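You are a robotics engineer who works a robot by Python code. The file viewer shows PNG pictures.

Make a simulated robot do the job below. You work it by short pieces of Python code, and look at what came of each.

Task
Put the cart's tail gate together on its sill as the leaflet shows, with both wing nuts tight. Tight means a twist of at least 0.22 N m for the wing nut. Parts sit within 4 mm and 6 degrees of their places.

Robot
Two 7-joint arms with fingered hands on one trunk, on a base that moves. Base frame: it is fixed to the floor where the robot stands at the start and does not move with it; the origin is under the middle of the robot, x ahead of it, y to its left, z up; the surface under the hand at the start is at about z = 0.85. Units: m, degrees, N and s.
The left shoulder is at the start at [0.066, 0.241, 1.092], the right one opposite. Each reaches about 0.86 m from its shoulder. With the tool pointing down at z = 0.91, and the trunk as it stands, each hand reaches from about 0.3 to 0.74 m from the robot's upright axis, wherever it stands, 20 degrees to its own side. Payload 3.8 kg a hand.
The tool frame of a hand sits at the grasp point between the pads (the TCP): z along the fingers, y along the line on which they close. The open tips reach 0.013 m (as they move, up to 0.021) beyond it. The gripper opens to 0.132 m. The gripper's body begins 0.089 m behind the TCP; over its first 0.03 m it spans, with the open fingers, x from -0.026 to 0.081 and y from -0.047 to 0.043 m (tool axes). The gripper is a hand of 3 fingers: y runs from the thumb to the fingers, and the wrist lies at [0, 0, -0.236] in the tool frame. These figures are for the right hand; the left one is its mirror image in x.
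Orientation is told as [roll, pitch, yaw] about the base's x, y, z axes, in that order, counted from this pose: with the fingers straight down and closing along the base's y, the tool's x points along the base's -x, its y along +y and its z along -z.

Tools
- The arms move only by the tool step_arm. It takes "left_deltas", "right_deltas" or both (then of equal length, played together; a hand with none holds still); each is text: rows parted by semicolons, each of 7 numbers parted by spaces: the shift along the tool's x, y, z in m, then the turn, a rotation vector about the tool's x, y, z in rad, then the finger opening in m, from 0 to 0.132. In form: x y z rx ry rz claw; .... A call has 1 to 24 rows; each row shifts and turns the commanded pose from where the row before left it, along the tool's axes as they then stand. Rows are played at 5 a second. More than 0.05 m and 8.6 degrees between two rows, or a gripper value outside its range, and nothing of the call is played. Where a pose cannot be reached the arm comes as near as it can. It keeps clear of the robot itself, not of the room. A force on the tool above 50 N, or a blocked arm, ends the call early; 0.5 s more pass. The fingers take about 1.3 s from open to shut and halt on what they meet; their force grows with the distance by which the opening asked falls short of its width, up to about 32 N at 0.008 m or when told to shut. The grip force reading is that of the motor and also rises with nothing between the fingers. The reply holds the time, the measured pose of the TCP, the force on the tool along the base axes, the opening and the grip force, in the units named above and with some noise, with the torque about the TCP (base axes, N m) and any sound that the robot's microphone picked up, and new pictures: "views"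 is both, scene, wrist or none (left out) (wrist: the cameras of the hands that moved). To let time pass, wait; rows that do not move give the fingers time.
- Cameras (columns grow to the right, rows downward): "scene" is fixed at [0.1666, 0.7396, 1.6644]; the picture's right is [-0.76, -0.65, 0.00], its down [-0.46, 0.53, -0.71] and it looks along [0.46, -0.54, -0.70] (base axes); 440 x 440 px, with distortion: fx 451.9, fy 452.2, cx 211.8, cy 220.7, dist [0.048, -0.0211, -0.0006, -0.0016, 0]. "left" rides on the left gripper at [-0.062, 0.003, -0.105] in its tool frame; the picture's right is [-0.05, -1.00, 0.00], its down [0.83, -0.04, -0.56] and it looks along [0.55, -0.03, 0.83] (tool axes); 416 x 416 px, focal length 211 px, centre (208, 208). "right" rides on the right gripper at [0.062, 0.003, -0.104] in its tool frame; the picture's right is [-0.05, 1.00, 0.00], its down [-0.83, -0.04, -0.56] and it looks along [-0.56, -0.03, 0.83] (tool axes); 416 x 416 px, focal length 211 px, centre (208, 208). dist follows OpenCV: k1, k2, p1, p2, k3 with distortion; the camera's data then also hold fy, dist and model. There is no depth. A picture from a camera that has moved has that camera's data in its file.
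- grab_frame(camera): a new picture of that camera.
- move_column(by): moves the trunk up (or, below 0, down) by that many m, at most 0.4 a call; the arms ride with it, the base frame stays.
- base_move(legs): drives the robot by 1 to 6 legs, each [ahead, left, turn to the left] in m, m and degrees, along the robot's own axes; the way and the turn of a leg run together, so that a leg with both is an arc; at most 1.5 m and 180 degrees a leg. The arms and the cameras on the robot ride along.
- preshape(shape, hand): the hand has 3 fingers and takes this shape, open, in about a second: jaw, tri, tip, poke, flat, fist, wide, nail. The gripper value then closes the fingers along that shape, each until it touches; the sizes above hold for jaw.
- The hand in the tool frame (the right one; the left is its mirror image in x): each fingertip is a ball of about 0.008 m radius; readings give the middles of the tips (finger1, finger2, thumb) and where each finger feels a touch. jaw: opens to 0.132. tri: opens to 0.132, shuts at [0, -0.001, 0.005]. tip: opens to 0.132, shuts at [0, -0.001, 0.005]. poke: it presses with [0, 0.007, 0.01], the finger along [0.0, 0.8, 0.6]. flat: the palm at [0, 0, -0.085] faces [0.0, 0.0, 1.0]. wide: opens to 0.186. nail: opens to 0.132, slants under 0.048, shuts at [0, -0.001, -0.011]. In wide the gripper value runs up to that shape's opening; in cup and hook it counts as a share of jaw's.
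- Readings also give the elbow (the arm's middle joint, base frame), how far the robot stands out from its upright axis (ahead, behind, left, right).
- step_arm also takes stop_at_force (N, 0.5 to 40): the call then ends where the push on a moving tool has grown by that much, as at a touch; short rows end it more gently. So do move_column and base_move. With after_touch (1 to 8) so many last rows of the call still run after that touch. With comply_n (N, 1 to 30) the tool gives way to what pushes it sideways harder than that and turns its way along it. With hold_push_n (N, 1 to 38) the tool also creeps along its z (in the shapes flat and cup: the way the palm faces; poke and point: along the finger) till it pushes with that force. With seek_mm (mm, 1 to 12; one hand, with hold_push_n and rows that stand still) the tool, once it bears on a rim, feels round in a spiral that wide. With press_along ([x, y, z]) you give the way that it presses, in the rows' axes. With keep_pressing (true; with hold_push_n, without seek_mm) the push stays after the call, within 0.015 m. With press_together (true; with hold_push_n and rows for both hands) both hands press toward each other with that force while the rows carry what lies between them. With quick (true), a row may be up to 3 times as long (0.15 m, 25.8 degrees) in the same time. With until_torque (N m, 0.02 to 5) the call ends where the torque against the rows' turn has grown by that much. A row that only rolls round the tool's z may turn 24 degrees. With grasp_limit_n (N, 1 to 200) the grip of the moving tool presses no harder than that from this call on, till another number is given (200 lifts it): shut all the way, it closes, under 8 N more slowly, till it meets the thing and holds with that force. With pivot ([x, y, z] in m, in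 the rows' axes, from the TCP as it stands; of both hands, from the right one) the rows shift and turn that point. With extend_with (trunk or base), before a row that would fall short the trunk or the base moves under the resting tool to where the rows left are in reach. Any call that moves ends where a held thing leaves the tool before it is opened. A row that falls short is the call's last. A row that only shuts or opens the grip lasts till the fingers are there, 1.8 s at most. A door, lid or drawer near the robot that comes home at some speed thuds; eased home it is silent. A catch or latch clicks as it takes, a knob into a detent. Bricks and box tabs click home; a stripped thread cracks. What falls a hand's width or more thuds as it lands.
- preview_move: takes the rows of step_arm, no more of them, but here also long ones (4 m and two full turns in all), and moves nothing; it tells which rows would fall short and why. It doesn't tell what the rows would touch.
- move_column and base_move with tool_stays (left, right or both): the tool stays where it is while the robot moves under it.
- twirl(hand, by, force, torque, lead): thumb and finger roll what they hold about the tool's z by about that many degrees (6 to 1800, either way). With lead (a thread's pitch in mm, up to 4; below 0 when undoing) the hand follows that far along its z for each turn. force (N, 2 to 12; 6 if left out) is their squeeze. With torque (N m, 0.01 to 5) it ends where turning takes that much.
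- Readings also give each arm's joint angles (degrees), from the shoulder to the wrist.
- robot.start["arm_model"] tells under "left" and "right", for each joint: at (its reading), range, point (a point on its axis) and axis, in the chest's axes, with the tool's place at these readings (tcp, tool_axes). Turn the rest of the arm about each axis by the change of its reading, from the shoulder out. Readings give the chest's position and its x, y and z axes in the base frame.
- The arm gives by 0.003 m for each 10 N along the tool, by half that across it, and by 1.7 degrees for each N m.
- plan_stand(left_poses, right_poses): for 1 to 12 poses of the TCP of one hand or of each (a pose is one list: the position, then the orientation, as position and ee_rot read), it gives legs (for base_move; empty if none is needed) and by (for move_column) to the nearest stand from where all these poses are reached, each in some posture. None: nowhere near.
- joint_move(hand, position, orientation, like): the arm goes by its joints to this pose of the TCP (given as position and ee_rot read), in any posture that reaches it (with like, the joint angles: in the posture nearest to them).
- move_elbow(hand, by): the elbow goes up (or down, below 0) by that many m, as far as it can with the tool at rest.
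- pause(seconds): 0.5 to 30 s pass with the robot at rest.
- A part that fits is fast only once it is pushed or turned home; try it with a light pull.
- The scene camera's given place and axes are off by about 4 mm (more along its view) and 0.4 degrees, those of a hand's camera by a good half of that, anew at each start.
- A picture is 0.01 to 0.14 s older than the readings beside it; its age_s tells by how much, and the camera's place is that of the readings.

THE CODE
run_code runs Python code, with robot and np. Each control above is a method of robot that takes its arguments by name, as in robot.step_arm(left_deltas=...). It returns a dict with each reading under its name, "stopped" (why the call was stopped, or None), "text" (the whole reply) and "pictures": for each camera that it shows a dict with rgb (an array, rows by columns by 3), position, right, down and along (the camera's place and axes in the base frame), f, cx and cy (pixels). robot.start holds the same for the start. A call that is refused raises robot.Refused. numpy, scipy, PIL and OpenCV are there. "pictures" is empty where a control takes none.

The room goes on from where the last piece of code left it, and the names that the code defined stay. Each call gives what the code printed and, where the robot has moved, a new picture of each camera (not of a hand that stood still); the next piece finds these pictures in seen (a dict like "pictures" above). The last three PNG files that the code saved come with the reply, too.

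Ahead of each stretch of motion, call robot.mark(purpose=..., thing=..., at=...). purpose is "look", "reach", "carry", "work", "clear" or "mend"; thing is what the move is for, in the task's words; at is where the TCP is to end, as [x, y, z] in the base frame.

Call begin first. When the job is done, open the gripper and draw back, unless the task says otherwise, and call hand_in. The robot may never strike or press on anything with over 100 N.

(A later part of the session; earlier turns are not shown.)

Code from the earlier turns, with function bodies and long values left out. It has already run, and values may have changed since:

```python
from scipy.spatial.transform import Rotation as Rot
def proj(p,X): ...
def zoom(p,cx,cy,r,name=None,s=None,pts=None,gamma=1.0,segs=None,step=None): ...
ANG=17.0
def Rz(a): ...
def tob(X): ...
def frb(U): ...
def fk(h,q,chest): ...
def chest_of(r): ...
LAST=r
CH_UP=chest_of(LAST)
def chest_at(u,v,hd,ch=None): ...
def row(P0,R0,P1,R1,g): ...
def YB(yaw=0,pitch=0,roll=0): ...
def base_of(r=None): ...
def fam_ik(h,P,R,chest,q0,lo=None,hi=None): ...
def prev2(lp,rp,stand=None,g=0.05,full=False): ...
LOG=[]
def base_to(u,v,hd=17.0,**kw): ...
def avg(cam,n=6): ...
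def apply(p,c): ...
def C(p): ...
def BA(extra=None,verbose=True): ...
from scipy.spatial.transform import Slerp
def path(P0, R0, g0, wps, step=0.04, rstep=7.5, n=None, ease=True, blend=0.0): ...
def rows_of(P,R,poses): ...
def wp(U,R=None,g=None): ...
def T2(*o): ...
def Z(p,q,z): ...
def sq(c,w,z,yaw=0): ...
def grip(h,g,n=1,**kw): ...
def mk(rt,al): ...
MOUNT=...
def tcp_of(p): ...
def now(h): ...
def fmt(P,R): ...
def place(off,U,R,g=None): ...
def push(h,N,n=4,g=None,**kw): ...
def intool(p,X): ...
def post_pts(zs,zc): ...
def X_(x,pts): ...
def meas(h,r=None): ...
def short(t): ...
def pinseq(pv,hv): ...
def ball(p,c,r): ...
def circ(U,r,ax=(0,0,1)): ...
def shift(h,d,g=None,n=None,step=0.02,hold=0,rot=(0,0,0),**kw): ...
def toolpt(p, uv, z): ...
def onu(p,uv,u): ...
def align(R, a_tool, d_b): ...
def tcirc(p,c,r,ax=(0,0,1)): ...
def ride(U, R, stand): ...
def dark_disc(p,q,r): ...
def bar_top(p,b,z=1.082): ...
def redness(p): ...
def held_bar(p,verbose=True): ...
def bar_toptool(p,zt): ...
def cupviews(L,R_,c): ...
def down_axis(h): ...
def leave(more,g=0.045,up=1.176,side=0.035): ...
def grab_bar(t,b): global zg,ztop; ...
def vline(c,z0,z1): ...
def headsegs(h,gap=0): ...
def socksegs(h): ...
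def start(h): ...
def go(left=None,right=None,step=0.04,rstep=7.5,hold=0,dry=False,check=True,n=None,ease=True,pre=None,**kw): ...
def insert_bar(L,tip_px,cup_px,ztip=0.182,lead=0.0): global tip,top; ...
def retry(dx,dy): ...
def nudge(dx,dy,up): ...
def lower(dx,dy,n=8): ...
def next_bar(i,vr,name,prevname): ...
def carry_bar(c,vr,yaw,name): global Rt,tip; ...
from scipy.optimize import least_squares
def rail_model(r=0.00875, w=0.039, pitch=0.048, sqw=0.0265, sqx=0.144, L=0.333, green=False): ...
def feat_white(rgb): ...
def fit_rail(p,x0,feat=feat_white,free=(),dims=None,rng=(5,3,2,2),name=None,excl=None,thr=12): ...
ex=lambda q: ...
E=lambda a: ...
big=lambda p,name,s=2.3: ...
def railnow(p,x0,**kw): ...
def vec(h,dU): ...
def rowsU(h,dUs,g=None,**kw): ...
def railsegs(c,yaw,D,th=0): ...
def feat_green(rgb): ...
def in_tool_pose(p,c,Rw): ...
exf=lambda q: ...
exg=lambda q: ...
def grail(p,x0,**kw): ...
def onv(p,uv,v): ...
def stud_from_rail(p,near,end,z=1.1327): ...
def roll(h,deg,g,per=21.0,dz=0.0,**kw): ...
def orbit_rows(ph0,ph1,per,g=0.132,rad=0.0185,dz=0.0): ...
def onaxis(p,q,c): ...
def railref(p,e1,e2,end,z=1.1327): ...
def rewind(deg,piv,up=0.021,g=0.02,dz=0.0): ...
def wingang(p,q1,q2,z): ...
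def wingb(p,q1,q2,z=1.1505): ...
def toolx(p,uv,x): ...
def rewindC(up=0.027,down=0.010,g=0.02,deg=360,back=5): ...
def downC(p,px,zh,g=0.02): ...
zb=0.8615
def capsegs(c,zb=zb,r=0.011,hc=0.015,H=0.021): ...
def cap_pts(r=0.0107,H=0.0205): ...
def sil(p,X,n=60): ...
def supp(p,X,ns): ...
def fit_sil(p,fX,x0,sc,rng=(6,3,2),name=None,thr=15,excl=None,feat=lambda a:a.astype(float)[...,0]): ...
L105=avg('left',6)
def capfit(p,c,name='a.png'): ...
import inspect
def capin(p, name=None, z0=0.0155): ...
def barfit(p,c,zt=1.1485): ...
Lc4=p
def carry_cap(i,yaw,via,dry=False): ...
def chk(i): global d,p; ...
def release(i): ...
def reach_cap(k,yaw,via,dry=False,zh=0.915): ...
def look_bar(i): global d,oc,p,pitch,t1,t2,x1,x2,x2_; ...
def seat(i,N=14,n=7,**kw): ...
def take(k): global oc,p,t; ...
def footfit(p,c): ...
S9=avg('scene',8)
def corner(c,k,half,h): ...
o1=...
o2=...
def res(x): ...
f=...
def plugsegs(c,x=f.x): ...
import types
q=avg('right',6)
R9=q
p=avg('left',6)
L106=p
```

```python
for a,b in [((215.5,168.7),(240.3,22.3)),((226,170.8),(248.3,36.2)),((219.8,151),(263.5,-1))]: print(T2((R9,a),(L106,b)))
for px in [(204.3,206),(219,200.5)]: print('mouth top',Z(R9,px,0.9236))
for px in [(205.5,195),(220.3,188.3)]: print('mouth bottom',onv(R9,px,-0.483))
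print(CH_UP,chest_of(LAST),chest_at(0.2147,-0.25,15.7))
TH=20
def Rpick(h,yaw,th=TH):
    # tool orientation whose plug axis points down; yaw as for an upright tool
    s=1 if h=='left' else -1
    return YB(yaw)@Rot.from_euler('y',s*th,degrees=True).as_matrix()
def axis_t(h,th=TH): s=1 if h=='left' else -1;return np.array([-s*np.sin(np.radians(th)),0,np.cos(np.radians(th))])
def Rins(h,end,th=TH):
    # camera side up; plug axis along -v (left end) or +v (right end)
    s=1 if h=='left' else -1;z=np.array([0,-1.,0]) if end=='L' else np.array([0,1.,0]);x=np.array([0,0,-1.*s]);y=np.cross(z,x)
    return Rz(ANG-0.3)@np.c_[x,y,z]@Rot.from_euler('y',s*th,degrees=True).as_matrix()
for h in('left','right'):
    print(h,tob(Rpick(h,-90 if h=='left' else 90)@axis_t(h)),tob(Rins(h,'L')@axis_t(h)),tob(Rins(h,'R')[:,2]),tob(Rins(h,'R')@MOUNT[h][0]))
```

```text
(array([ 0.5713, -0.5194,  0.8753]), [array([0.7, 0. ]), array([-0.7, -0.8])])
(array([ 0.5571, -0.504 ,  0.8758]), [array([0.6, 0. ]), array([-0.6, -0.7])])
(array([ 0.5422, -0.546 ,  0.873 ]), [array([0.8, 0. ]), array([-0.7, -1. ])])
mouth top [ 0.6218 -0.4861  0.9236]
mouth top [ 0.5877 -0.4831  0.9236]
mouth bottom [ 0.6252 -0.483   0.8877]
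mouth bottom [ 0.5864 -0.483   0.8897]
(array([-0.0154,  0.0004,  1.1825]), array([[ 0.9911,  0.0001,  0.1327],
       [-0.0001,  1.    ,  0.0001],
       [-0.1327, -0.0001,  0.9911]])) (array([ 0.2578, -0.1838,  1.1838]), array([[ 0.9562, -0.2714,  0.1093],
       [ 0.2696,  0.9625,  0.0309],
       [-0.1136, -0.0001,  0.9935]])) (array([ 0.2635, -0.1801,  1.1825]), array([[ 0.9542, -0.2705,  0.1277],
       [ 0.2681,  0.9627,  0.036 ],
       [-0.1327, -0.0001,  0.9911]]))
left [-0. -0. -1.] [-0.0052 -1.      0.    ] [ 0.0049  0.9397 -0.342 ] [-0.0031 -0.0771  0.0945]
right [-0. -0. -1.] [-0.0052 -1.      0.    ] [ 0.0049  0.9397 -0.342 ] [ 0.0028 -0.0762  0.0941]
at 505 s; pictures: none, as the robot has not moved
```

```python
Y1=np.array([0.763,0.1235,zb+0.0165]);A1=13.8;Y2=np.array([0.7135,0.286,zb+0.0165]);A2=-27.7
EL=np.array([0.606,-0.1245+0.004,0.904]);ER=np.array([0.604,-0.484-0.004,0.904])
qL=np.array(LAST['left_joint angles']);qR=np.array(LAST['right_joint angles'])
def tst(h,U,R,st,q0,lo=None,hi=None):
    q,e,m,pts=fam_ik(h,frb(U),R,chest_at(*st),q0,lo,hi);return 'e%3.0f m%3.0f %s el %s'%(e*1000,m,np.round(q).astype(int),tob(pts[3]).round(2))
q0=np.array([90,80,-80,90,-70,70,-100.])
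for st in [(0.2147,-0.25,15.7),(0.12,-0.3,17),(0.05,-0.3,17),(0.2,0.0,17)]:
    print(st)
    print('  L ins',tst('left',EL,Rins('left','L'),st,q0))
    print('  L ins b',tst('left',EL,Rins('left','L'),st,np.array([30,80,-20,100,-30,60,-100.])))
    print('  R ins',tst('right',ER,Rins('right','R'),st,qR))
    print('  R ins b',tst('right',ER,Rins('right','R'),st,q0*[1,1,1,1,1,1,1]))
    for k in(-90,0,90,180):
        print('  L y2',k+A2,tst('left',Y2,Rpick('left',k+A2),st,q0))
    for k in(-90,0,90,180):
        print('  L y1',k+A1,tst('left',Y1,Rpick('left',k+A1),st,q0))
```

```text
(0.2147, -0.25, 15.7)
  L ins e  0 m 15 [  17   27    4  102  -84   90 -157] el [0.32 0.13 0.9 ]
  L ins b e  0 m 15 [  17   27    4  102  -84   90 -157] el [0.32 0.13 0.9 ]
  R ins e  0 m 35 [ 20  54 -12  90 124 -80   5] el [ 0.31 -0.74  1.  ]
  R ins b e  0 m  6 [  19   35   10   90  -76   99 -166] el [ 0.31 -0.67  0.93]
  L y2 -117.7 e  4 m  0 [ 109   76 -140   88  -91   43 -172] el [0.44 0.22 1.29]
  L y2 -27.7 e  0 m 31 [  87   59 -114   38  -63   84 -125] el [0.51 0.17 1.19]
  L y2 62.3 e  4 m  9 [ 75  57 -91  11 -53  95 -59] el [0.5  0.18 1.15]
  L y2 152.3 e 32 m  0 [  90   72 -147   48 -164  -56 -172] el [0.46 0.23 1.22]
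  L y1 -76.2 e  0 m 34 [  90   56  -99   68  -89   81 -134] el [0.53 0.15 1.21]
  L y1 13.8 e  0 m 16 [  88   39 -118   18  -42   94  -85] el [0.55 0.08 1.16]
  L y1 103.8 e  0 m 46 [  86   71 -101   67  -49   58   13] el [0.47 0.22 1.22]
  L y1 193.8 e 11 m  0 [ 116   64 -147  102 -118   26 -172] el [0.49 0.17 1.32]
(0.12, -0.3, 17)
  L ins e  0 m  3 [  35   29    4   73  -83   96 -169] el [0.31 0.08 0.95]
  L ins b e  0 m  3 [  35   29    4   73  -83   96 -169] el [0.31 0.08 0.95]
  R ins e  0 m 36 [ 38  51 -27  73 128 -75   2] el [ 0.31 -0.76  1.02]
  R ins b e  0 m  3 [  34   30    5   73  -83   96 -169] el [ 0.31 -0.68  0.95]
  L y2 -117.7 e 21 m  0 [ 100   65 -135   67  -90   39 -172] el [0.39 0.15 1.25]
  L y2 -27.7 e 39 m  9 [  81   47  -89   11  -85   81 -137] el [0.43 0.08 1.15]
  L y2 62.3 e 50 m  9 [ 78  55 -89  11 -57  81 -57] el [0.41 0.12 1.15]
  L y2 152.3 e  6 m  0 [  75   53 -147    2 -164  -71 -161] el [0.39 0.13 1.12]
  L y1 -76.2 e 12 m  5 [  86   31  -93   11  -90   79 -167] el [ 0.46 -0.01  1.15]
  L y1 13.8 e 45 m  9 [ 85  38 -88  11 -73  86 -87] el [0.46 0.03 1.16]
  L y1 103.8 e 16 m  9 [ 81  44 -90  11 -49  77  -8] el [0.44 0.07 1.15]
  L y1 193.8 e 21 m  0 [ 109   56 -147   82 -118   15 -172] el [0.41 0.1  1.28]
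(0.05, -0.3, 17)
  L ins e  9 m  0 [  47   27    6   56  -90   97 -172] el [0.3  0.05 0.98]
  L ins b e  9 m  0 [  47   27    6   56  -90   97 -172] el [0.3  0.05 0.98]
  R ins e  0 m 32 [ 54  43 -34  47 129 -83  -6] el [ 0.31 -0.71  1.04]
  R ins b e  9 m  0 [  46   28    6   56  -90   97 -172] el [ 0.29 -0.66  0.98]
  L y2 -117.7 e 35 m  0 [  94   57 -130   54  -90   38 -172] el [0.34 0.12 1.22]
  L y2 -27.7 e 67 m  9 [  82   45  -90   11  -86   73 -135] el [0.37 0.07 1.15]
  L y2 62.3 e 76 m  9 [ 79  52 -88  11 -59  73 -54] el [0.35 0.11 1.15]
  L y2 152.3 e 31 m  0 [  78   51 -147    7 -164  -59 -160] el [0.34 0.12 1.13]
  L y1 -76.2 e 43 m  6 [  87   31  -94   11  -89   70 -166] el [ 0.39 -0.01  1.15]
  L y1 13.8 e 74 m  9 [ 86  37 -89  11 -73  77 -86] el [0.39 0.02 1.16]
  L y1 103.8 e 44 m  9 [ 82  42 -90  11 -50  67  -5] el [0.38 0.05 1.15]
  L y1 193.8 e 30 m  0 [ 104   49 -147   68 -115   10 -172] el [0.37 0.07 1.25]
(0.2, 0.0, 17)
  L ins e  0 m 30 [  49   32  -53   97  -81   37 -142] el [0.45 0.35 0.98]
  L ins b e  0 m 30 [  47   30  -50   96  -84   40 -142] el [0.44 0.35 0.97]
  R ins e  7 m  0 [  52   65  -71   17  164 -115  -39] el [ 0.4  -0.49  1.09]
  R ins b e 41 m  0 [  22   50   27   60  -78  115 -172] el [ 0.31 -0.49  1.  ]
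  L y2 -117.7 e  0 m 27 [ 102   56 -113   96  -97   66 -145] el [0.5  0.4  1.26]
  L y2 -27.7 e  0 m 32 [  98   45 -112   60  -62   83  -91] el [0.53 0.35 1.22]
  L y2 62.3 e  0 m 44 [ 86  61 -95  68 -55  71 -13] el [0.48 0.44 1.2 ]
  L y2 152.3 e 17 m  0 [ 115   64 -147  109 -156   10 -172] el [0.46 0.43 1.31]
  L y1 -76.2 e  0 m 32 [ 101   19 -111   45  -70   83 -124] el [0.55 0.2  1.2 ]
  L y1 13.8 e  3 m  9 [ 92  14 -96  11 -60  96 -62] el [0.54 0.19 1.15]
  L y1 103.8 e  0 m 35 [ 101   47 -112   75  -52   44   44] el [0.53 0.35 1.24]
  L y1 193.8 e  4 m  0 [ 118   32 -133   91  -90   37 -172] el [0.53 0.26 1.31]
at 505 s; pictures: none, as the robot has not moved
```

```python
print('left backhand')
for st in [(0.2147,-0.55,17),(0.2147,-0.7,17),(0.2147,-0.85,17),(0.2147,-1.0,17),(0.2,-0.8,37),(0.2,-0.7,47)]:
    for qq in (q0,np.array([60,30,-20,60,0,80,0.]),np.array([60,60,-60,60,-60,90,60.])):
        print(st,tst('left',ER,Rins('left','R'),st,qq))
print('right pick')
qq=np.array([60,60,-60,80,110,-80,-40.])
for st in [(0.2147,0.05,17),(0.2147,0.15,17),(0.2147,0.25,17)]:
    for k in(-90,0,90): print(st,k+A1,tst('right',Y1,Rpick('right',k+A1),st,qq))
    for k in(-90,0): print(st,'L y2',k+A2,tst('left',Y2,Rpick('left',k+A2),st,q0))
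    print(st,'L ins',tst('left',EL,Rins('left','L'),st,q0))
for st in [(0.2147,-0.05,17),(0.2147,-0.1,17),(0.2147,-0.15,17),(0.2147,-0.2,17)]:
    print(st,'L ins',tst('left',EL,Rins('left','L'),st,q0));print(st,'R ins',tst('right',ER,Rins('right','R'),st,qR))
```

```text
left backhand
(0.2147, -0.55, 17) e  0 m  4 [ 110  -14 -133   55  -63  111   73] el [ 0.5  -0.51  1.18]
(0.2147, -0.55, 17) e 44 m  0 [ 26 -23 -31  81  93 115  -4] el [ 0.32 -0.46  0.91]
(0.2147, -0.55, 17) e  0 m  4 [ 110  -14 -133   55  -63  111   73] el [ 0.5  -0.51  1.18]
(0.2147, -0.7, 17) e  0 m 14 [ 111   10 -133   88  -75  101   85] el [ 0.55 -0.55  1.23]
(0.2147, -0.7, 17) e  0 m  0 [ 28 -23 -11  87  86 115 -13] el [ 0.33 -0.6   0.91]
(0.2147, -0.7, 17) e  0 m 14 [ 111   10 -133   88  -75  101   85] el [ 0.55 -0.55  1.23]
(0.2147, -0.85, 17) e  0 m 14 [ 104   35 -133  103  -96  101   87] el [ 0.56 -0.56  1.24]
(0.2147, -0.85, 17) e  0 m 12 [ 23 -11  -1 102  95 103 -23] el [ 0.32 -0.68  0.88]
(0.2147, -0.85, 17) e  0 m 14 [ 104   35 -133  103  -96  101   87] el [ 0.56 -0.56  1.24]
(0.2147, -1.0, 17) e  0 m 13 [  96   60 -130  106 -121  102   75] el [ 0.5  -0.57  1.23]
(0.2147, -1.0, 17) e  0 m 24 [ 22   1  15 105 110  91 -29] el [ 0.33 -0.75  0.87]
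(0.2147, -1.0, 17) e  0 m 13 [  96   60 -130  106 -121  102   75] el [ 0.5  -0.57  1.23]
(0.2, -0.8, 37) e  0 m 15 [ 109    4 -131   76  -92  100   68] el [ 0.47 -0.57  1.21]
(0.2, -0.8, 37) e  0 m  5 [ 38 -18 -18  75 102 109 -12] el [ 0.32 -0.64  0.93]
(0.2, -0.8, 37) e  0 m 15 [ 109    4 -131   76  -92  100   68] el [ 0.47 -0.57  1.21]
(0.2, -0.7, 47) e  0 m  4 [ 107  -19 -125   49  -94  107   56] el [ 0.42 -0.55  1.16]
(0.2, -0.7, 47) e 15 m  0 [ 46 -23 -40  61 118 115   0] el [ 0.32 -0.55  0.96]
(0.2, -0.7, 47) e  0 m  4 [ 107  -19 -125   49  -94  107   56] el [ 0.42 -0.55  1.16]
right pick
(0.2147, 0.05, 17) -76.2 e  8 m  9 [ 99 -14 -88  11  84 -87  31] el [0.5  0.01 1.15]
(0.2147, 0.05, 17) 13.8 e  0 m 41 [ 87  18 -76  71  64 -73 -29] el [ 0.56 -0.16  1.14]
(0.2147, 0.05, 17) 103.8 e  0 m 22 [  85   14  -63   45   90  -77 -150] el [ 0.55 -0.15  1.12]
(0.2147, 0.05, 17) L y2 -117.7 e  0 m 32 [  95   53  -99   98 -103   77 -140] el [0.53 0.44 1.23]
(0.2147, 0.05, 17) L y2 -27.7 e  0 m 32 [  99   42 -110   66  -64   83  -83] el [0.55 0.38 1.23]
(0.2147, 0.05, 17) L ins e  0 m 35 [  60   30  -69   95  -77   22 -137] el [0.5  0.38 1.02]
(0.2147, 0.15, 17) -76.2 e  0 m 31 [ 101   12 -100   50   94  -84   44] el [ 0.56 -0.01  1.19]
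(0.2147, 0.15, 17) 13.8 e  0 m 36 [ 76  32 -65  87  58 -79 -35] el [ 0.54 -0.16  1.1 ]
(0.2147, 0.15, 17) 103.8 e  0 m 21 [  78   29  -60   61   90  -79 -151] el [ 0.55 -0.14  1.11]
(0.2147, 0.15, 17) L y2 -117.7 e  0 m 35 [  98   38  -98   91  -99   80 -133] el [0.56 0.46 1.22]
(0.2147, 0.15, 17) L y2 -27.7 e  0 m 33 [ 102   29 -112   59  -57   82  -78] el [0.56 0.41 1.22]
(0.2147, 0.15, 17) L ins e  0 m 38 [  69   15  -75   81  -77   17 -133] el [0.52 0.38 1.04]
(0.2147, 0.25, 17) -76.2 e  0 m 32 [ 97  30 -97  69  87 -83  46] el [ 0.56 -0.01  1.2 ]
(0.2147, 0.25, 17) 13.8 e  0 m 38 [ 69  45 -60  95  60 -77 -42] el [ 0.51 -0.14  1.1 ]
(0.2147, 0.25, 17) 103.8 e  0 m 14 [  71   40  -55   67   90  -83 -158] el [ 0.53 -0.11  1.1 ]
(0.2147, 0.25, 17) L y2 -117.7 e  0 m 34 [ 102   22  -99   77  -93   81 -131] el [0.56 0.47 1.21]
(0.2147, 0.25, 17) L y2 -27.7 e  0 m 29 [ 104   12 -116   41  -48   86  -78] el [0.56 0.41 1.2 ]
(0.2147, 0.25, 17) L ins e  0 m 20 [  74   -3  -74   58  -65   18 -146] el [0.51 0.38 1.05]
(0.2147, -0.05, 17) L ins e  0 m 28 [  41   36  -46  103  -81   42 -144] el [0.43 0.34 0.97]
(0.2147, -0.05, 17) R ins e  0 m 11 [  33   69  -32   46  145 -104  -25] el [ 0.35 -0.57  1.08]
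(0.2147, -0.1, 17) L ins e  0 m 24 [  31   34  -31  104  -84   57 -148] el [0.38 0.29 0.94]
(0.2147, -0.1, 17) R ins e  0 m 20 [ 24  67 -21  63 141 -95 -16] el [ 0.33 -0.63  1.06]
(0.2147, -0.15, 17) L ins e  0 m 21 [  24   31  -19  104  -84   69 -151] el [0.35 0.24 0.92]
(0.2147, -0.15, 17) R ins e  0 m 26 [ 20  64 -15  74 136 -89  -9] el [ 0.31 -0.67  1.04]
(0.2147, -0.2, 17) L ins e  0 m 18 [  20   24   -4  103  -88   84 -154] el [0.33 0.16 0.9 ]
(0.2147, -0.2, 17) R ins e  0 m 32 [ 18  60 -12  83 131 -83  -2] el [ 0.31 -0.71  1.02]
at 505 s; pictures: none, as the robot has not moved
```

```python
def seq(poses,n=4):
    return poses
Pn,Rn=meas('left')
def Rmix(Ra,Rb,s): return Slerp([0,1],Rot.from_matrix([Ra,Rb]))(s).as_matrix()
def planL(Y,yaw):
    Rp=Rpick('left',yaw);Ri=Rins('left','L')
    return [(frb([0.605,-0.25,1.22]),YB(-88)),(frb([0.64,-0.02,1.19]),Rmix(YB(-88),Rp,0.6)),(frb(Y+[0,0,0.1]),Rp),(frb(Y),Rp),(frb(Y+[0,0,0.05]),Rp),(frb([0.66,0.03,0.96]),Rmix(Rp,Ri,0.5)),(frb(EL+[0,0.06,0.01]),Ri),(frb(EL+[0,0.02,0]),Ri),(frb(EL),Ri)]
for st in [None,(0.2147,-0.15,15.7),(0.2147,-0.05,15.7),(0.2147,0.05,15.7)]:
    for Y,yaw in ((Y1,A1-90),(Y2,A2-90),(Y2,A2)):
        print(st,Y[:2],yaw,short(prev2(planL(Y,yaw),None,stand=st)))
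print(prev2(planL(Y1,A1-90),None,full=True))
```

```text
None [0.763  0.1235] -76.2 OK
None [0.7135 0.286 ] -117.7 3,4,5,6:joint 7 at its end 
None [0.7135 0.286 ] -27.7 OK
(0.2147, -0.15, 15.7) [0.763  0.1235] -76.2 OK
(0.2147, -0.15, 15.7) [0.7135 0.286 ] -117.7 OK
(0.2147, -0.15, 15.7) [0.7135 0.286 ] -27.7 OK
(0.2147, -0.05, 15.7) [0.763  0.1235] -76.2 OK
(0.2147, -0.05, 15.7) [0.7135 0.286 ] -117.7 OK
(0.2147, -0.05, 15.7) [0.7135 0.286 ] -27.7 OK
(0.2147, 0.05, 15.7) [0.763  0.1235] -76.2 1,2:the arm is stretched
(0.2147, 0.05, 15.7) [0.7135 0.286 ] -117.7 1,2:the arm is stretched
(0.2147, 0.05, 15.7) [0.7135 0.286 ] -27.7 1,2:the arm is stretched
every row is in reach
left fingertips at the last pose, as now bent (base frame): [[0.634, 0.06, 0.915], [0.632, 0.068, 0.892], [0.588, 0.052, 0.904]]
at 505 s; pictures: scene
```

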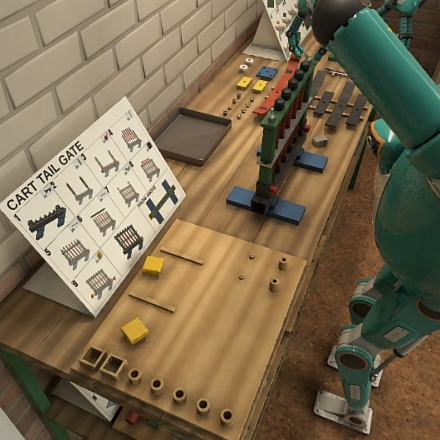

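```python
zoom(S9,370,70,70,'a.png',gamma=0.7)
for px in [(317,21),(386,32),(329,61),(375,67)]: print(px,Z(S9,px,0.855))
def planR(yaw,st):
    Rp=Rpick('left',yaw);Ri=Rins('left','R');b=base_of();b0=tob([b[0],b[1],0])
    cur=(b0[0],b0[1],b[2])
    def at(U,R,s): return ride(U,R,s)
    Rv=YB(90)@Rot.from_euler('y',0,degrees=True).as_matrix()
    return [(frb([0.605,-0.25,1.22]),YB(-88)),(frb([0.64,-0.02,1.19]),YB(-30)),(frb(Y1+[0,0,0.1]),Rmix(YB(30),Rp,0.8)),(frb(Y1),Rp),(frb(Y1+[0,0,0.1]),Rp),(frb([0.66,0.03,1.22]),Rv),
            at([0.63,-0.56,1.2],Rv,st),at([0.61,-0.56,1.03],Rmix(Rv,Ri,0.6),st),at(ER+[0,-0.05,0.02],Ri,st),at(ER+[0,-0.02,0],Ri,st),at(ER,Ri,st)]
for st in [(0.2147,-0.7,15.7),(0.2147,-0.8,15.7),(0.2147,-0.9,15.7),(0.15,-0.8,15.7)]:
    try: print(st,prev2(planR(A1+90,st),None))
    except Exception as e: print(e)
```

```text
(317, 21) [ 0.8032 -1.435   0.855 ]
(386, 32) [ 0.501  -1.4348  0.855 ]
(329, 61) [ 0.6572 -1.0734  0.855 ]
(375, 67) [ 0.485  -1.0934  0.855 ]
(0.2147, -0.7, 15.7) every row is in reach
(0.2147, -0.8, 15.7) every row is in reach
(0.2147, -0.9, 15.7) every row is in reach
(0.15, -0.8, 15.7) every row is in reach
at 505 s; pictures: scene, a.png
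```

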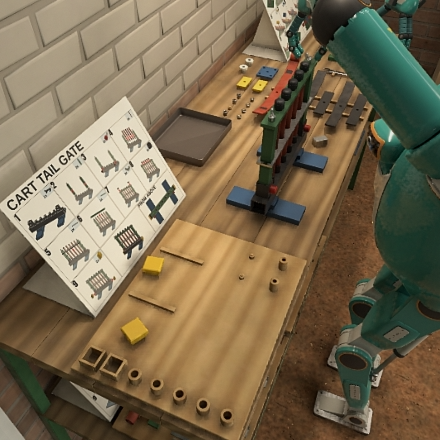

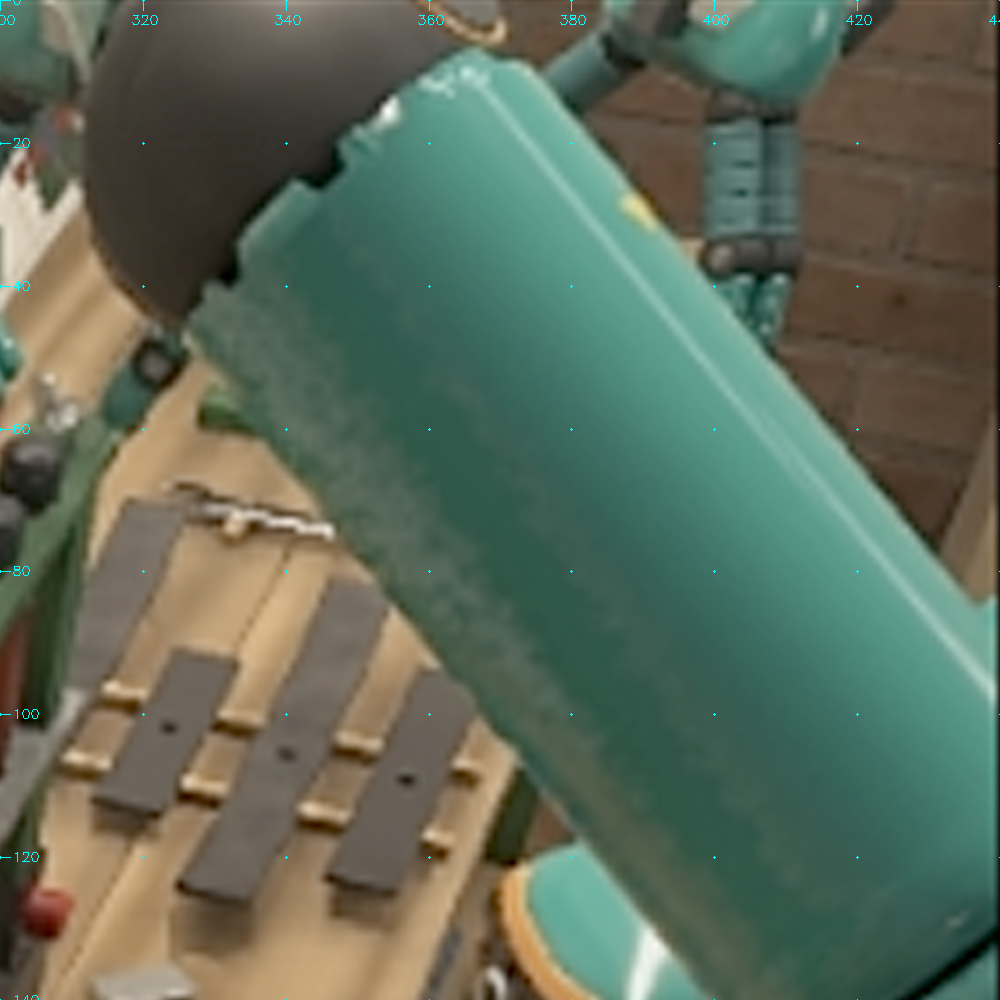

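```python
zoom(L105,100,150,150,'a.png');zoom(S9,130,220,110,'b.png');zoom(Lc4,60,150,150,'c.png');
```

```text
at 505 s; pictures: a.png, b.png, c.png
```

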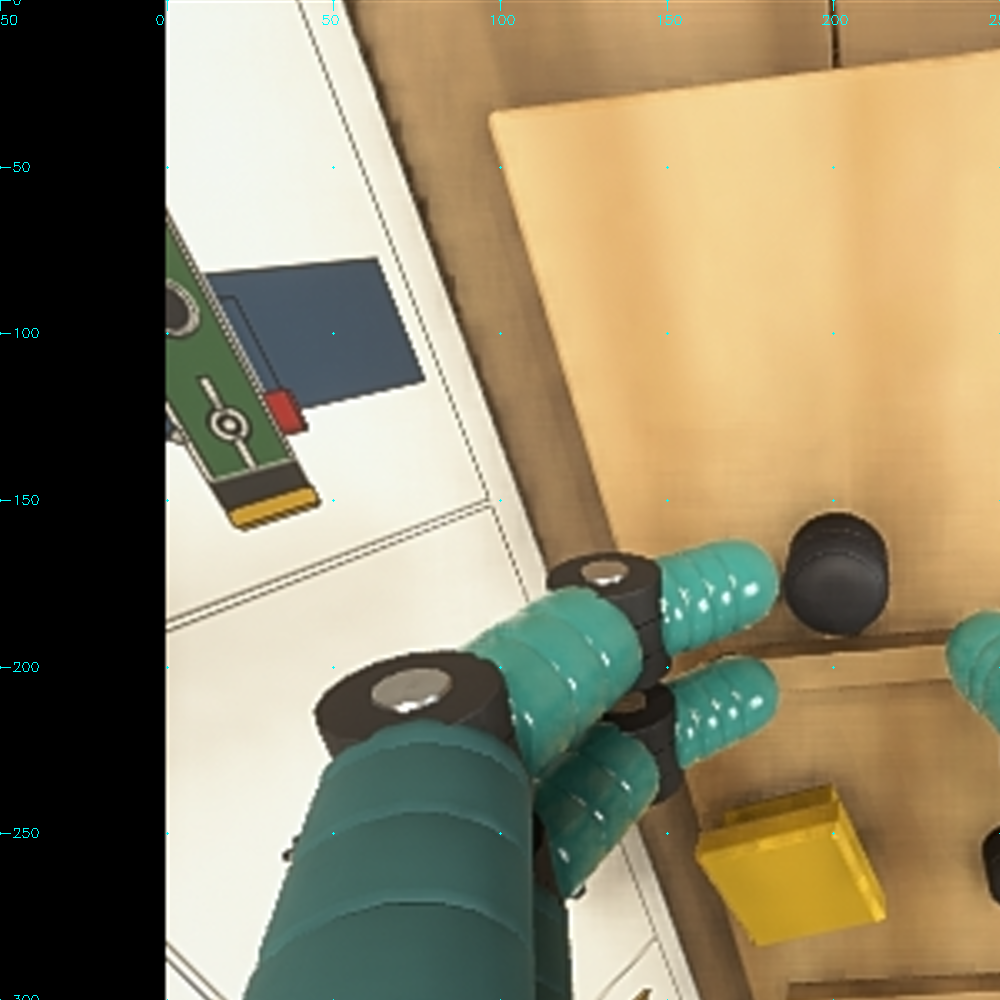

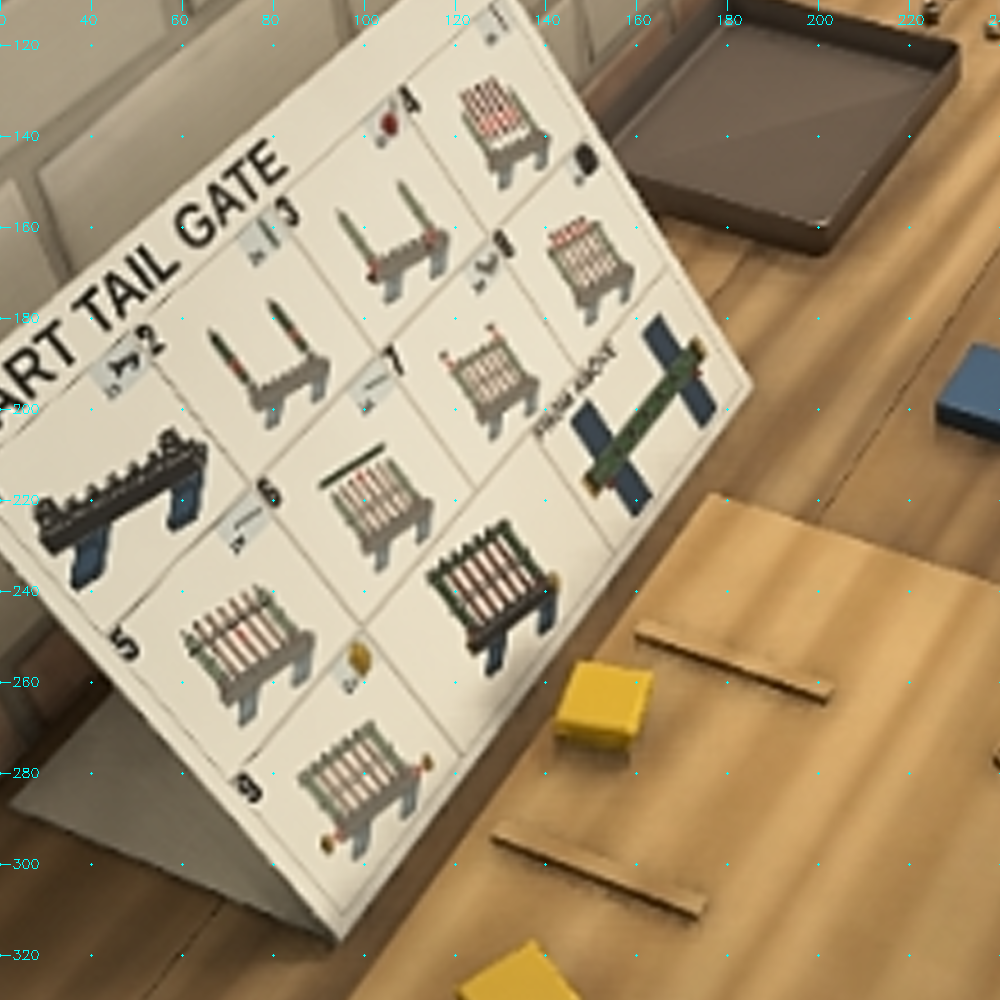

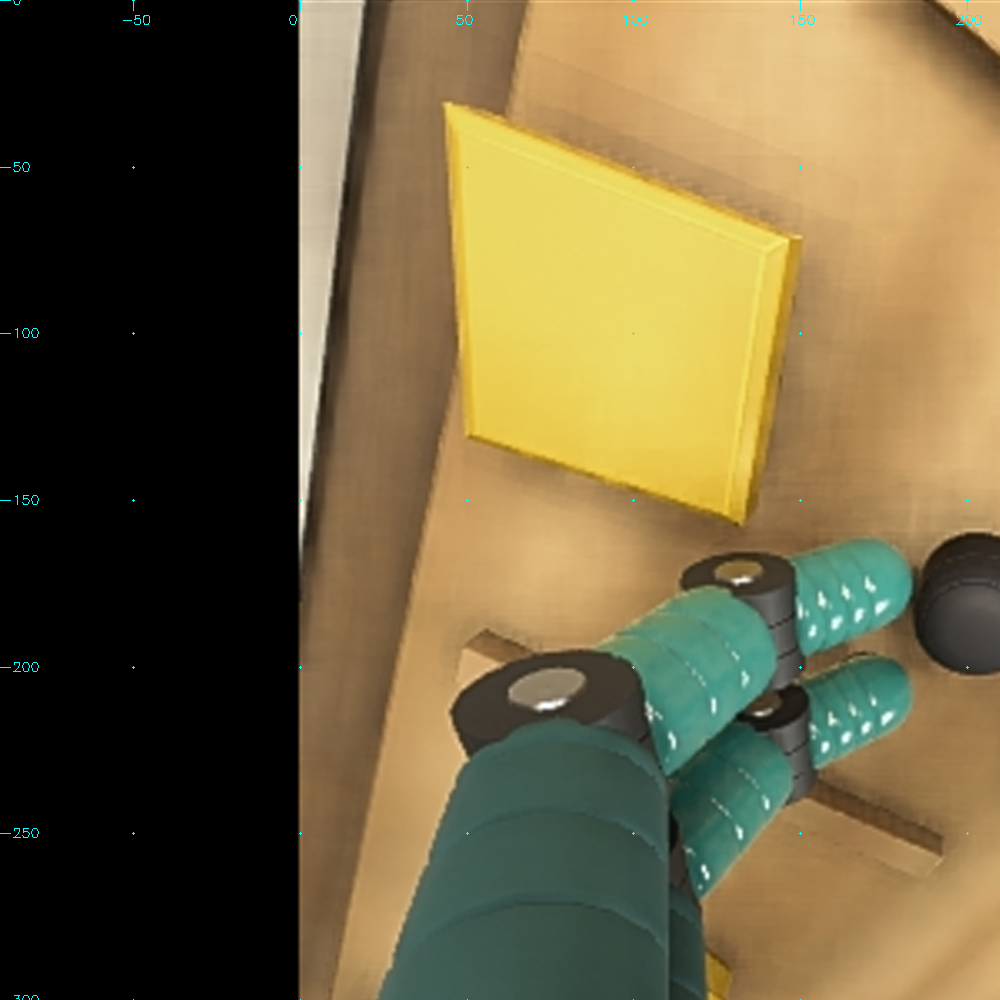

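```python
print(Z(Lc4,(19,0),0.858),Z(Lc4,(0,168),0.858),Z(L105,(53,0),0.858),Z(L105,(114,168),0.858))
print(T2((L105,(97,150.5)),(S9,(154.8,231))),T2((L105,(20,157)),(S9,(149.5,218))),T2((L105,(147,282)),(S9,(121.5,276))))
for px in[(131,172),(74,206)]:
    print([toolx(L105,px,x).round(4) for x in(-0.0215,-0.023)])
```

```text
[0.8115 0.1091 0.858 ] [0.8119 0.205  0.858 ] [ 0.8122 -0.0622  0.858 ] [0.812  0.0334 0.858 ]
(array([0.8189, 0.0174, 0.8628]), [array([-2.1,  0.5]), array([0.5, 0.4])]) (array([0.8395, 0.0075, 0.8957]), [array([ 7.8, -0.4]), array([-0.8, -1.1])]) (array([0.8194, 0.1693, 0.862 ]), [array([-0.3,  0.1]), array([0.1, 0.1])])
[array([-0.0215,  0.0351, -0.0147]), array([-0.023 ,  0.0339, -0.0179])]
[array([-0.0215,  0.0455, -0.0435]), array([-0.023 ,  0.0439, -0.0456])]
at 505 s; pictures: none, as the robot has not moved
```

```python
P,R,pts=fk('right',qR,chest_of(LAST));print(tob(np.array(pts)).round(3));P,R=now('right')
for a in [(0,-0.084,0),(0.028,-0.084,-0.04),(-0.028,-0.084,-0.04),(0,0.082,0),(0.081,0,-0.1),(-0.03,-0.047,-0.1)]: print(tob(P+R@np.array(a)).round(3))
gP=np.array([0,-0.0005,0.0046])
Rp=Rpick('left',A1-90);st=(0.2147,0.0,15.7)
print(short(prev2([(frb([0.62,-0.08,1.225]),YB(-86)),(frb([0.70,0.06,1.13]),Rmix(YB(-86),Rp,0.5))]+planL(Y1,A1-90)[2:],None,stand=st)))
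```

```text
[[ 0.209 -0.425  1.182]
 [ 0.204 -0.494  1.182]
 [ 0.194 -0.59   1.177]
 [ 0.195 -0.818  1.184]
 [ 0.272 -0.796  1.243]
 [ 0.412 -0.694  1.349]
 [ 0.423 -0.685  1.296]]
[ 0.53  -0.705  1.129]
[ 0.507 -0.733  1.161]
[ 0.537 -0.688  1.175]
[ 0.395 -0.61   1.114]
[ 0.397 -0.737  1.199]
[ 0.495 -0.674  1.23 ]
OK
at 505 s; pictures: scene
```

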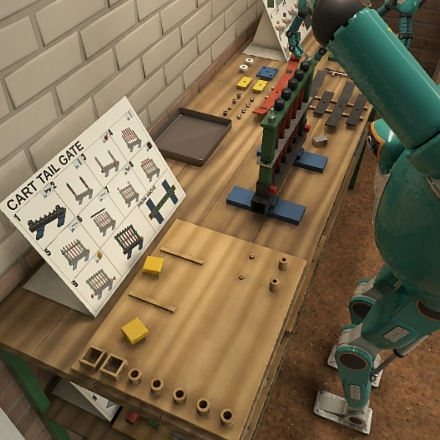

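```python
robot.mark(purpose='reach',thing='first yellow end plug',at=[float(a) for a in frb(Y1)])
r=go(left=[wp([0.603,-0.385,1.215],YB(-89),0.035),wp([0.62,-0.33,1.228],YB(-86),0.05)],step=0.047)
r=base_to(0.2147,0.0,15.7)
s=avg('scene');big(s,'a.png')
```

```text
t=506.0 stopped=None base(b)=[ 0.2147 -0.25  ] hd=15.7
  left U [ 0.6181 -0.3286  1.2288] rpy [ -0.3  -0.1 -85.8] F [-0.6 -1.  -1.1] T [-0.01 -0.04 -0.05] w 0.0505 gf 0.2 q [ 130   27  -79   65  -57  101 -105]
   > left joints allow a turn about the tool's z of: [70.0, -310.0]
   now left [ 0.6172 -0.3294  1.2296] [ -0.33  -0.09 -85.83] err mm [-2.8  0.6  1.6]
t=508.6 stopped=None base(b)=[0.2109 0.0003] hd=15.9
  left U [ 0.6186 -0.077   1.2293] rpy [ -0.3  -0.1 -85.7] F [-0.5 -0.4 -0.3] T [ 0.01 -0.   -0.05] w 0.0506 gf 0.1 q [ 130   26  -79   65  -57  101 -105]
  right U [ 0.4627 -0.4061  1.1212] rpy [ -5.4 -13.9  56.8] F [-0.   0.6  0.8] T [-0.01 -0.04  0.  ] w 0.1293 gf 0.1 q [ -11   86   55  126  112 -106 -110]
at 509 s; pictures: scene, right, left, a.png
```

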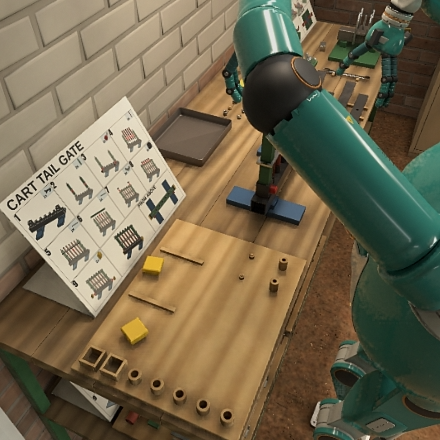

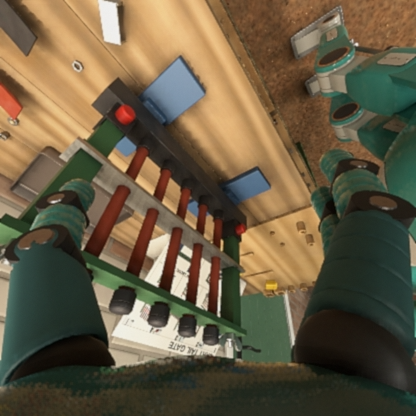

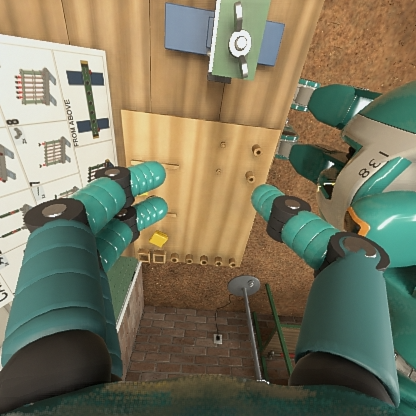

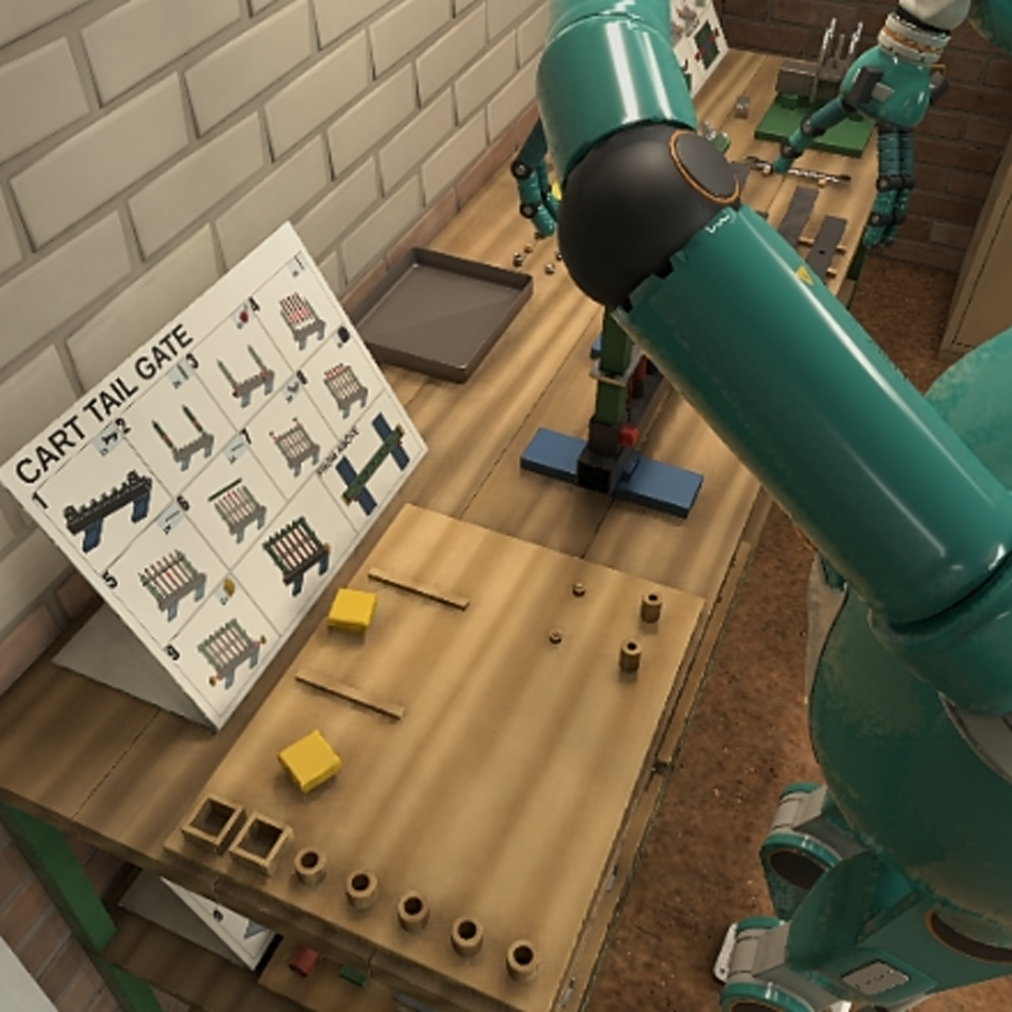

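```python
R10=avg('right',8);L107=avg('left',6)
W=[wp([0.69,0.05,1.14],Rmix(YB(-86),Rp,0.5),0.05),wp([0.75,0.118,0.99],Rp,0.05),place(gP,Y1+[-0.002,0,0.038],Rp,0.05)]
r=go(left=W,step=0.047)
p=avg('left',6);L108=p;big(p,'a.png');zoom(C(p),205,180,70,'b.png',segs=plugsegs([Y1[0],Y1[1],A1]));zoom(R10,170,250,130,'c.png',gamma=0.7);
```

```text
t=511.8 stopped=None base(b)=[ 0.2109 -0.0002] hd=15.9
  left U [0.7592 0.122  0.9267] rpy [  0.3  19.8 -75.9] F [ 0.3 -0.4 -1. ] T [-0.   -0.01 -0.01] w 0.0508 gf 0.0 q [ 101   27  -99   58  -80   90 -117]
   > left joints allow a turn about the tool's z of: [50.0, -300.0]
   now left [0.7588 0.1235 0.9275] [  0.4   19.94 -75.88] err mm [-3.1  1.5  7.2]
at 512 s; pictures: scene, left, a.png, b.png, c.png
```

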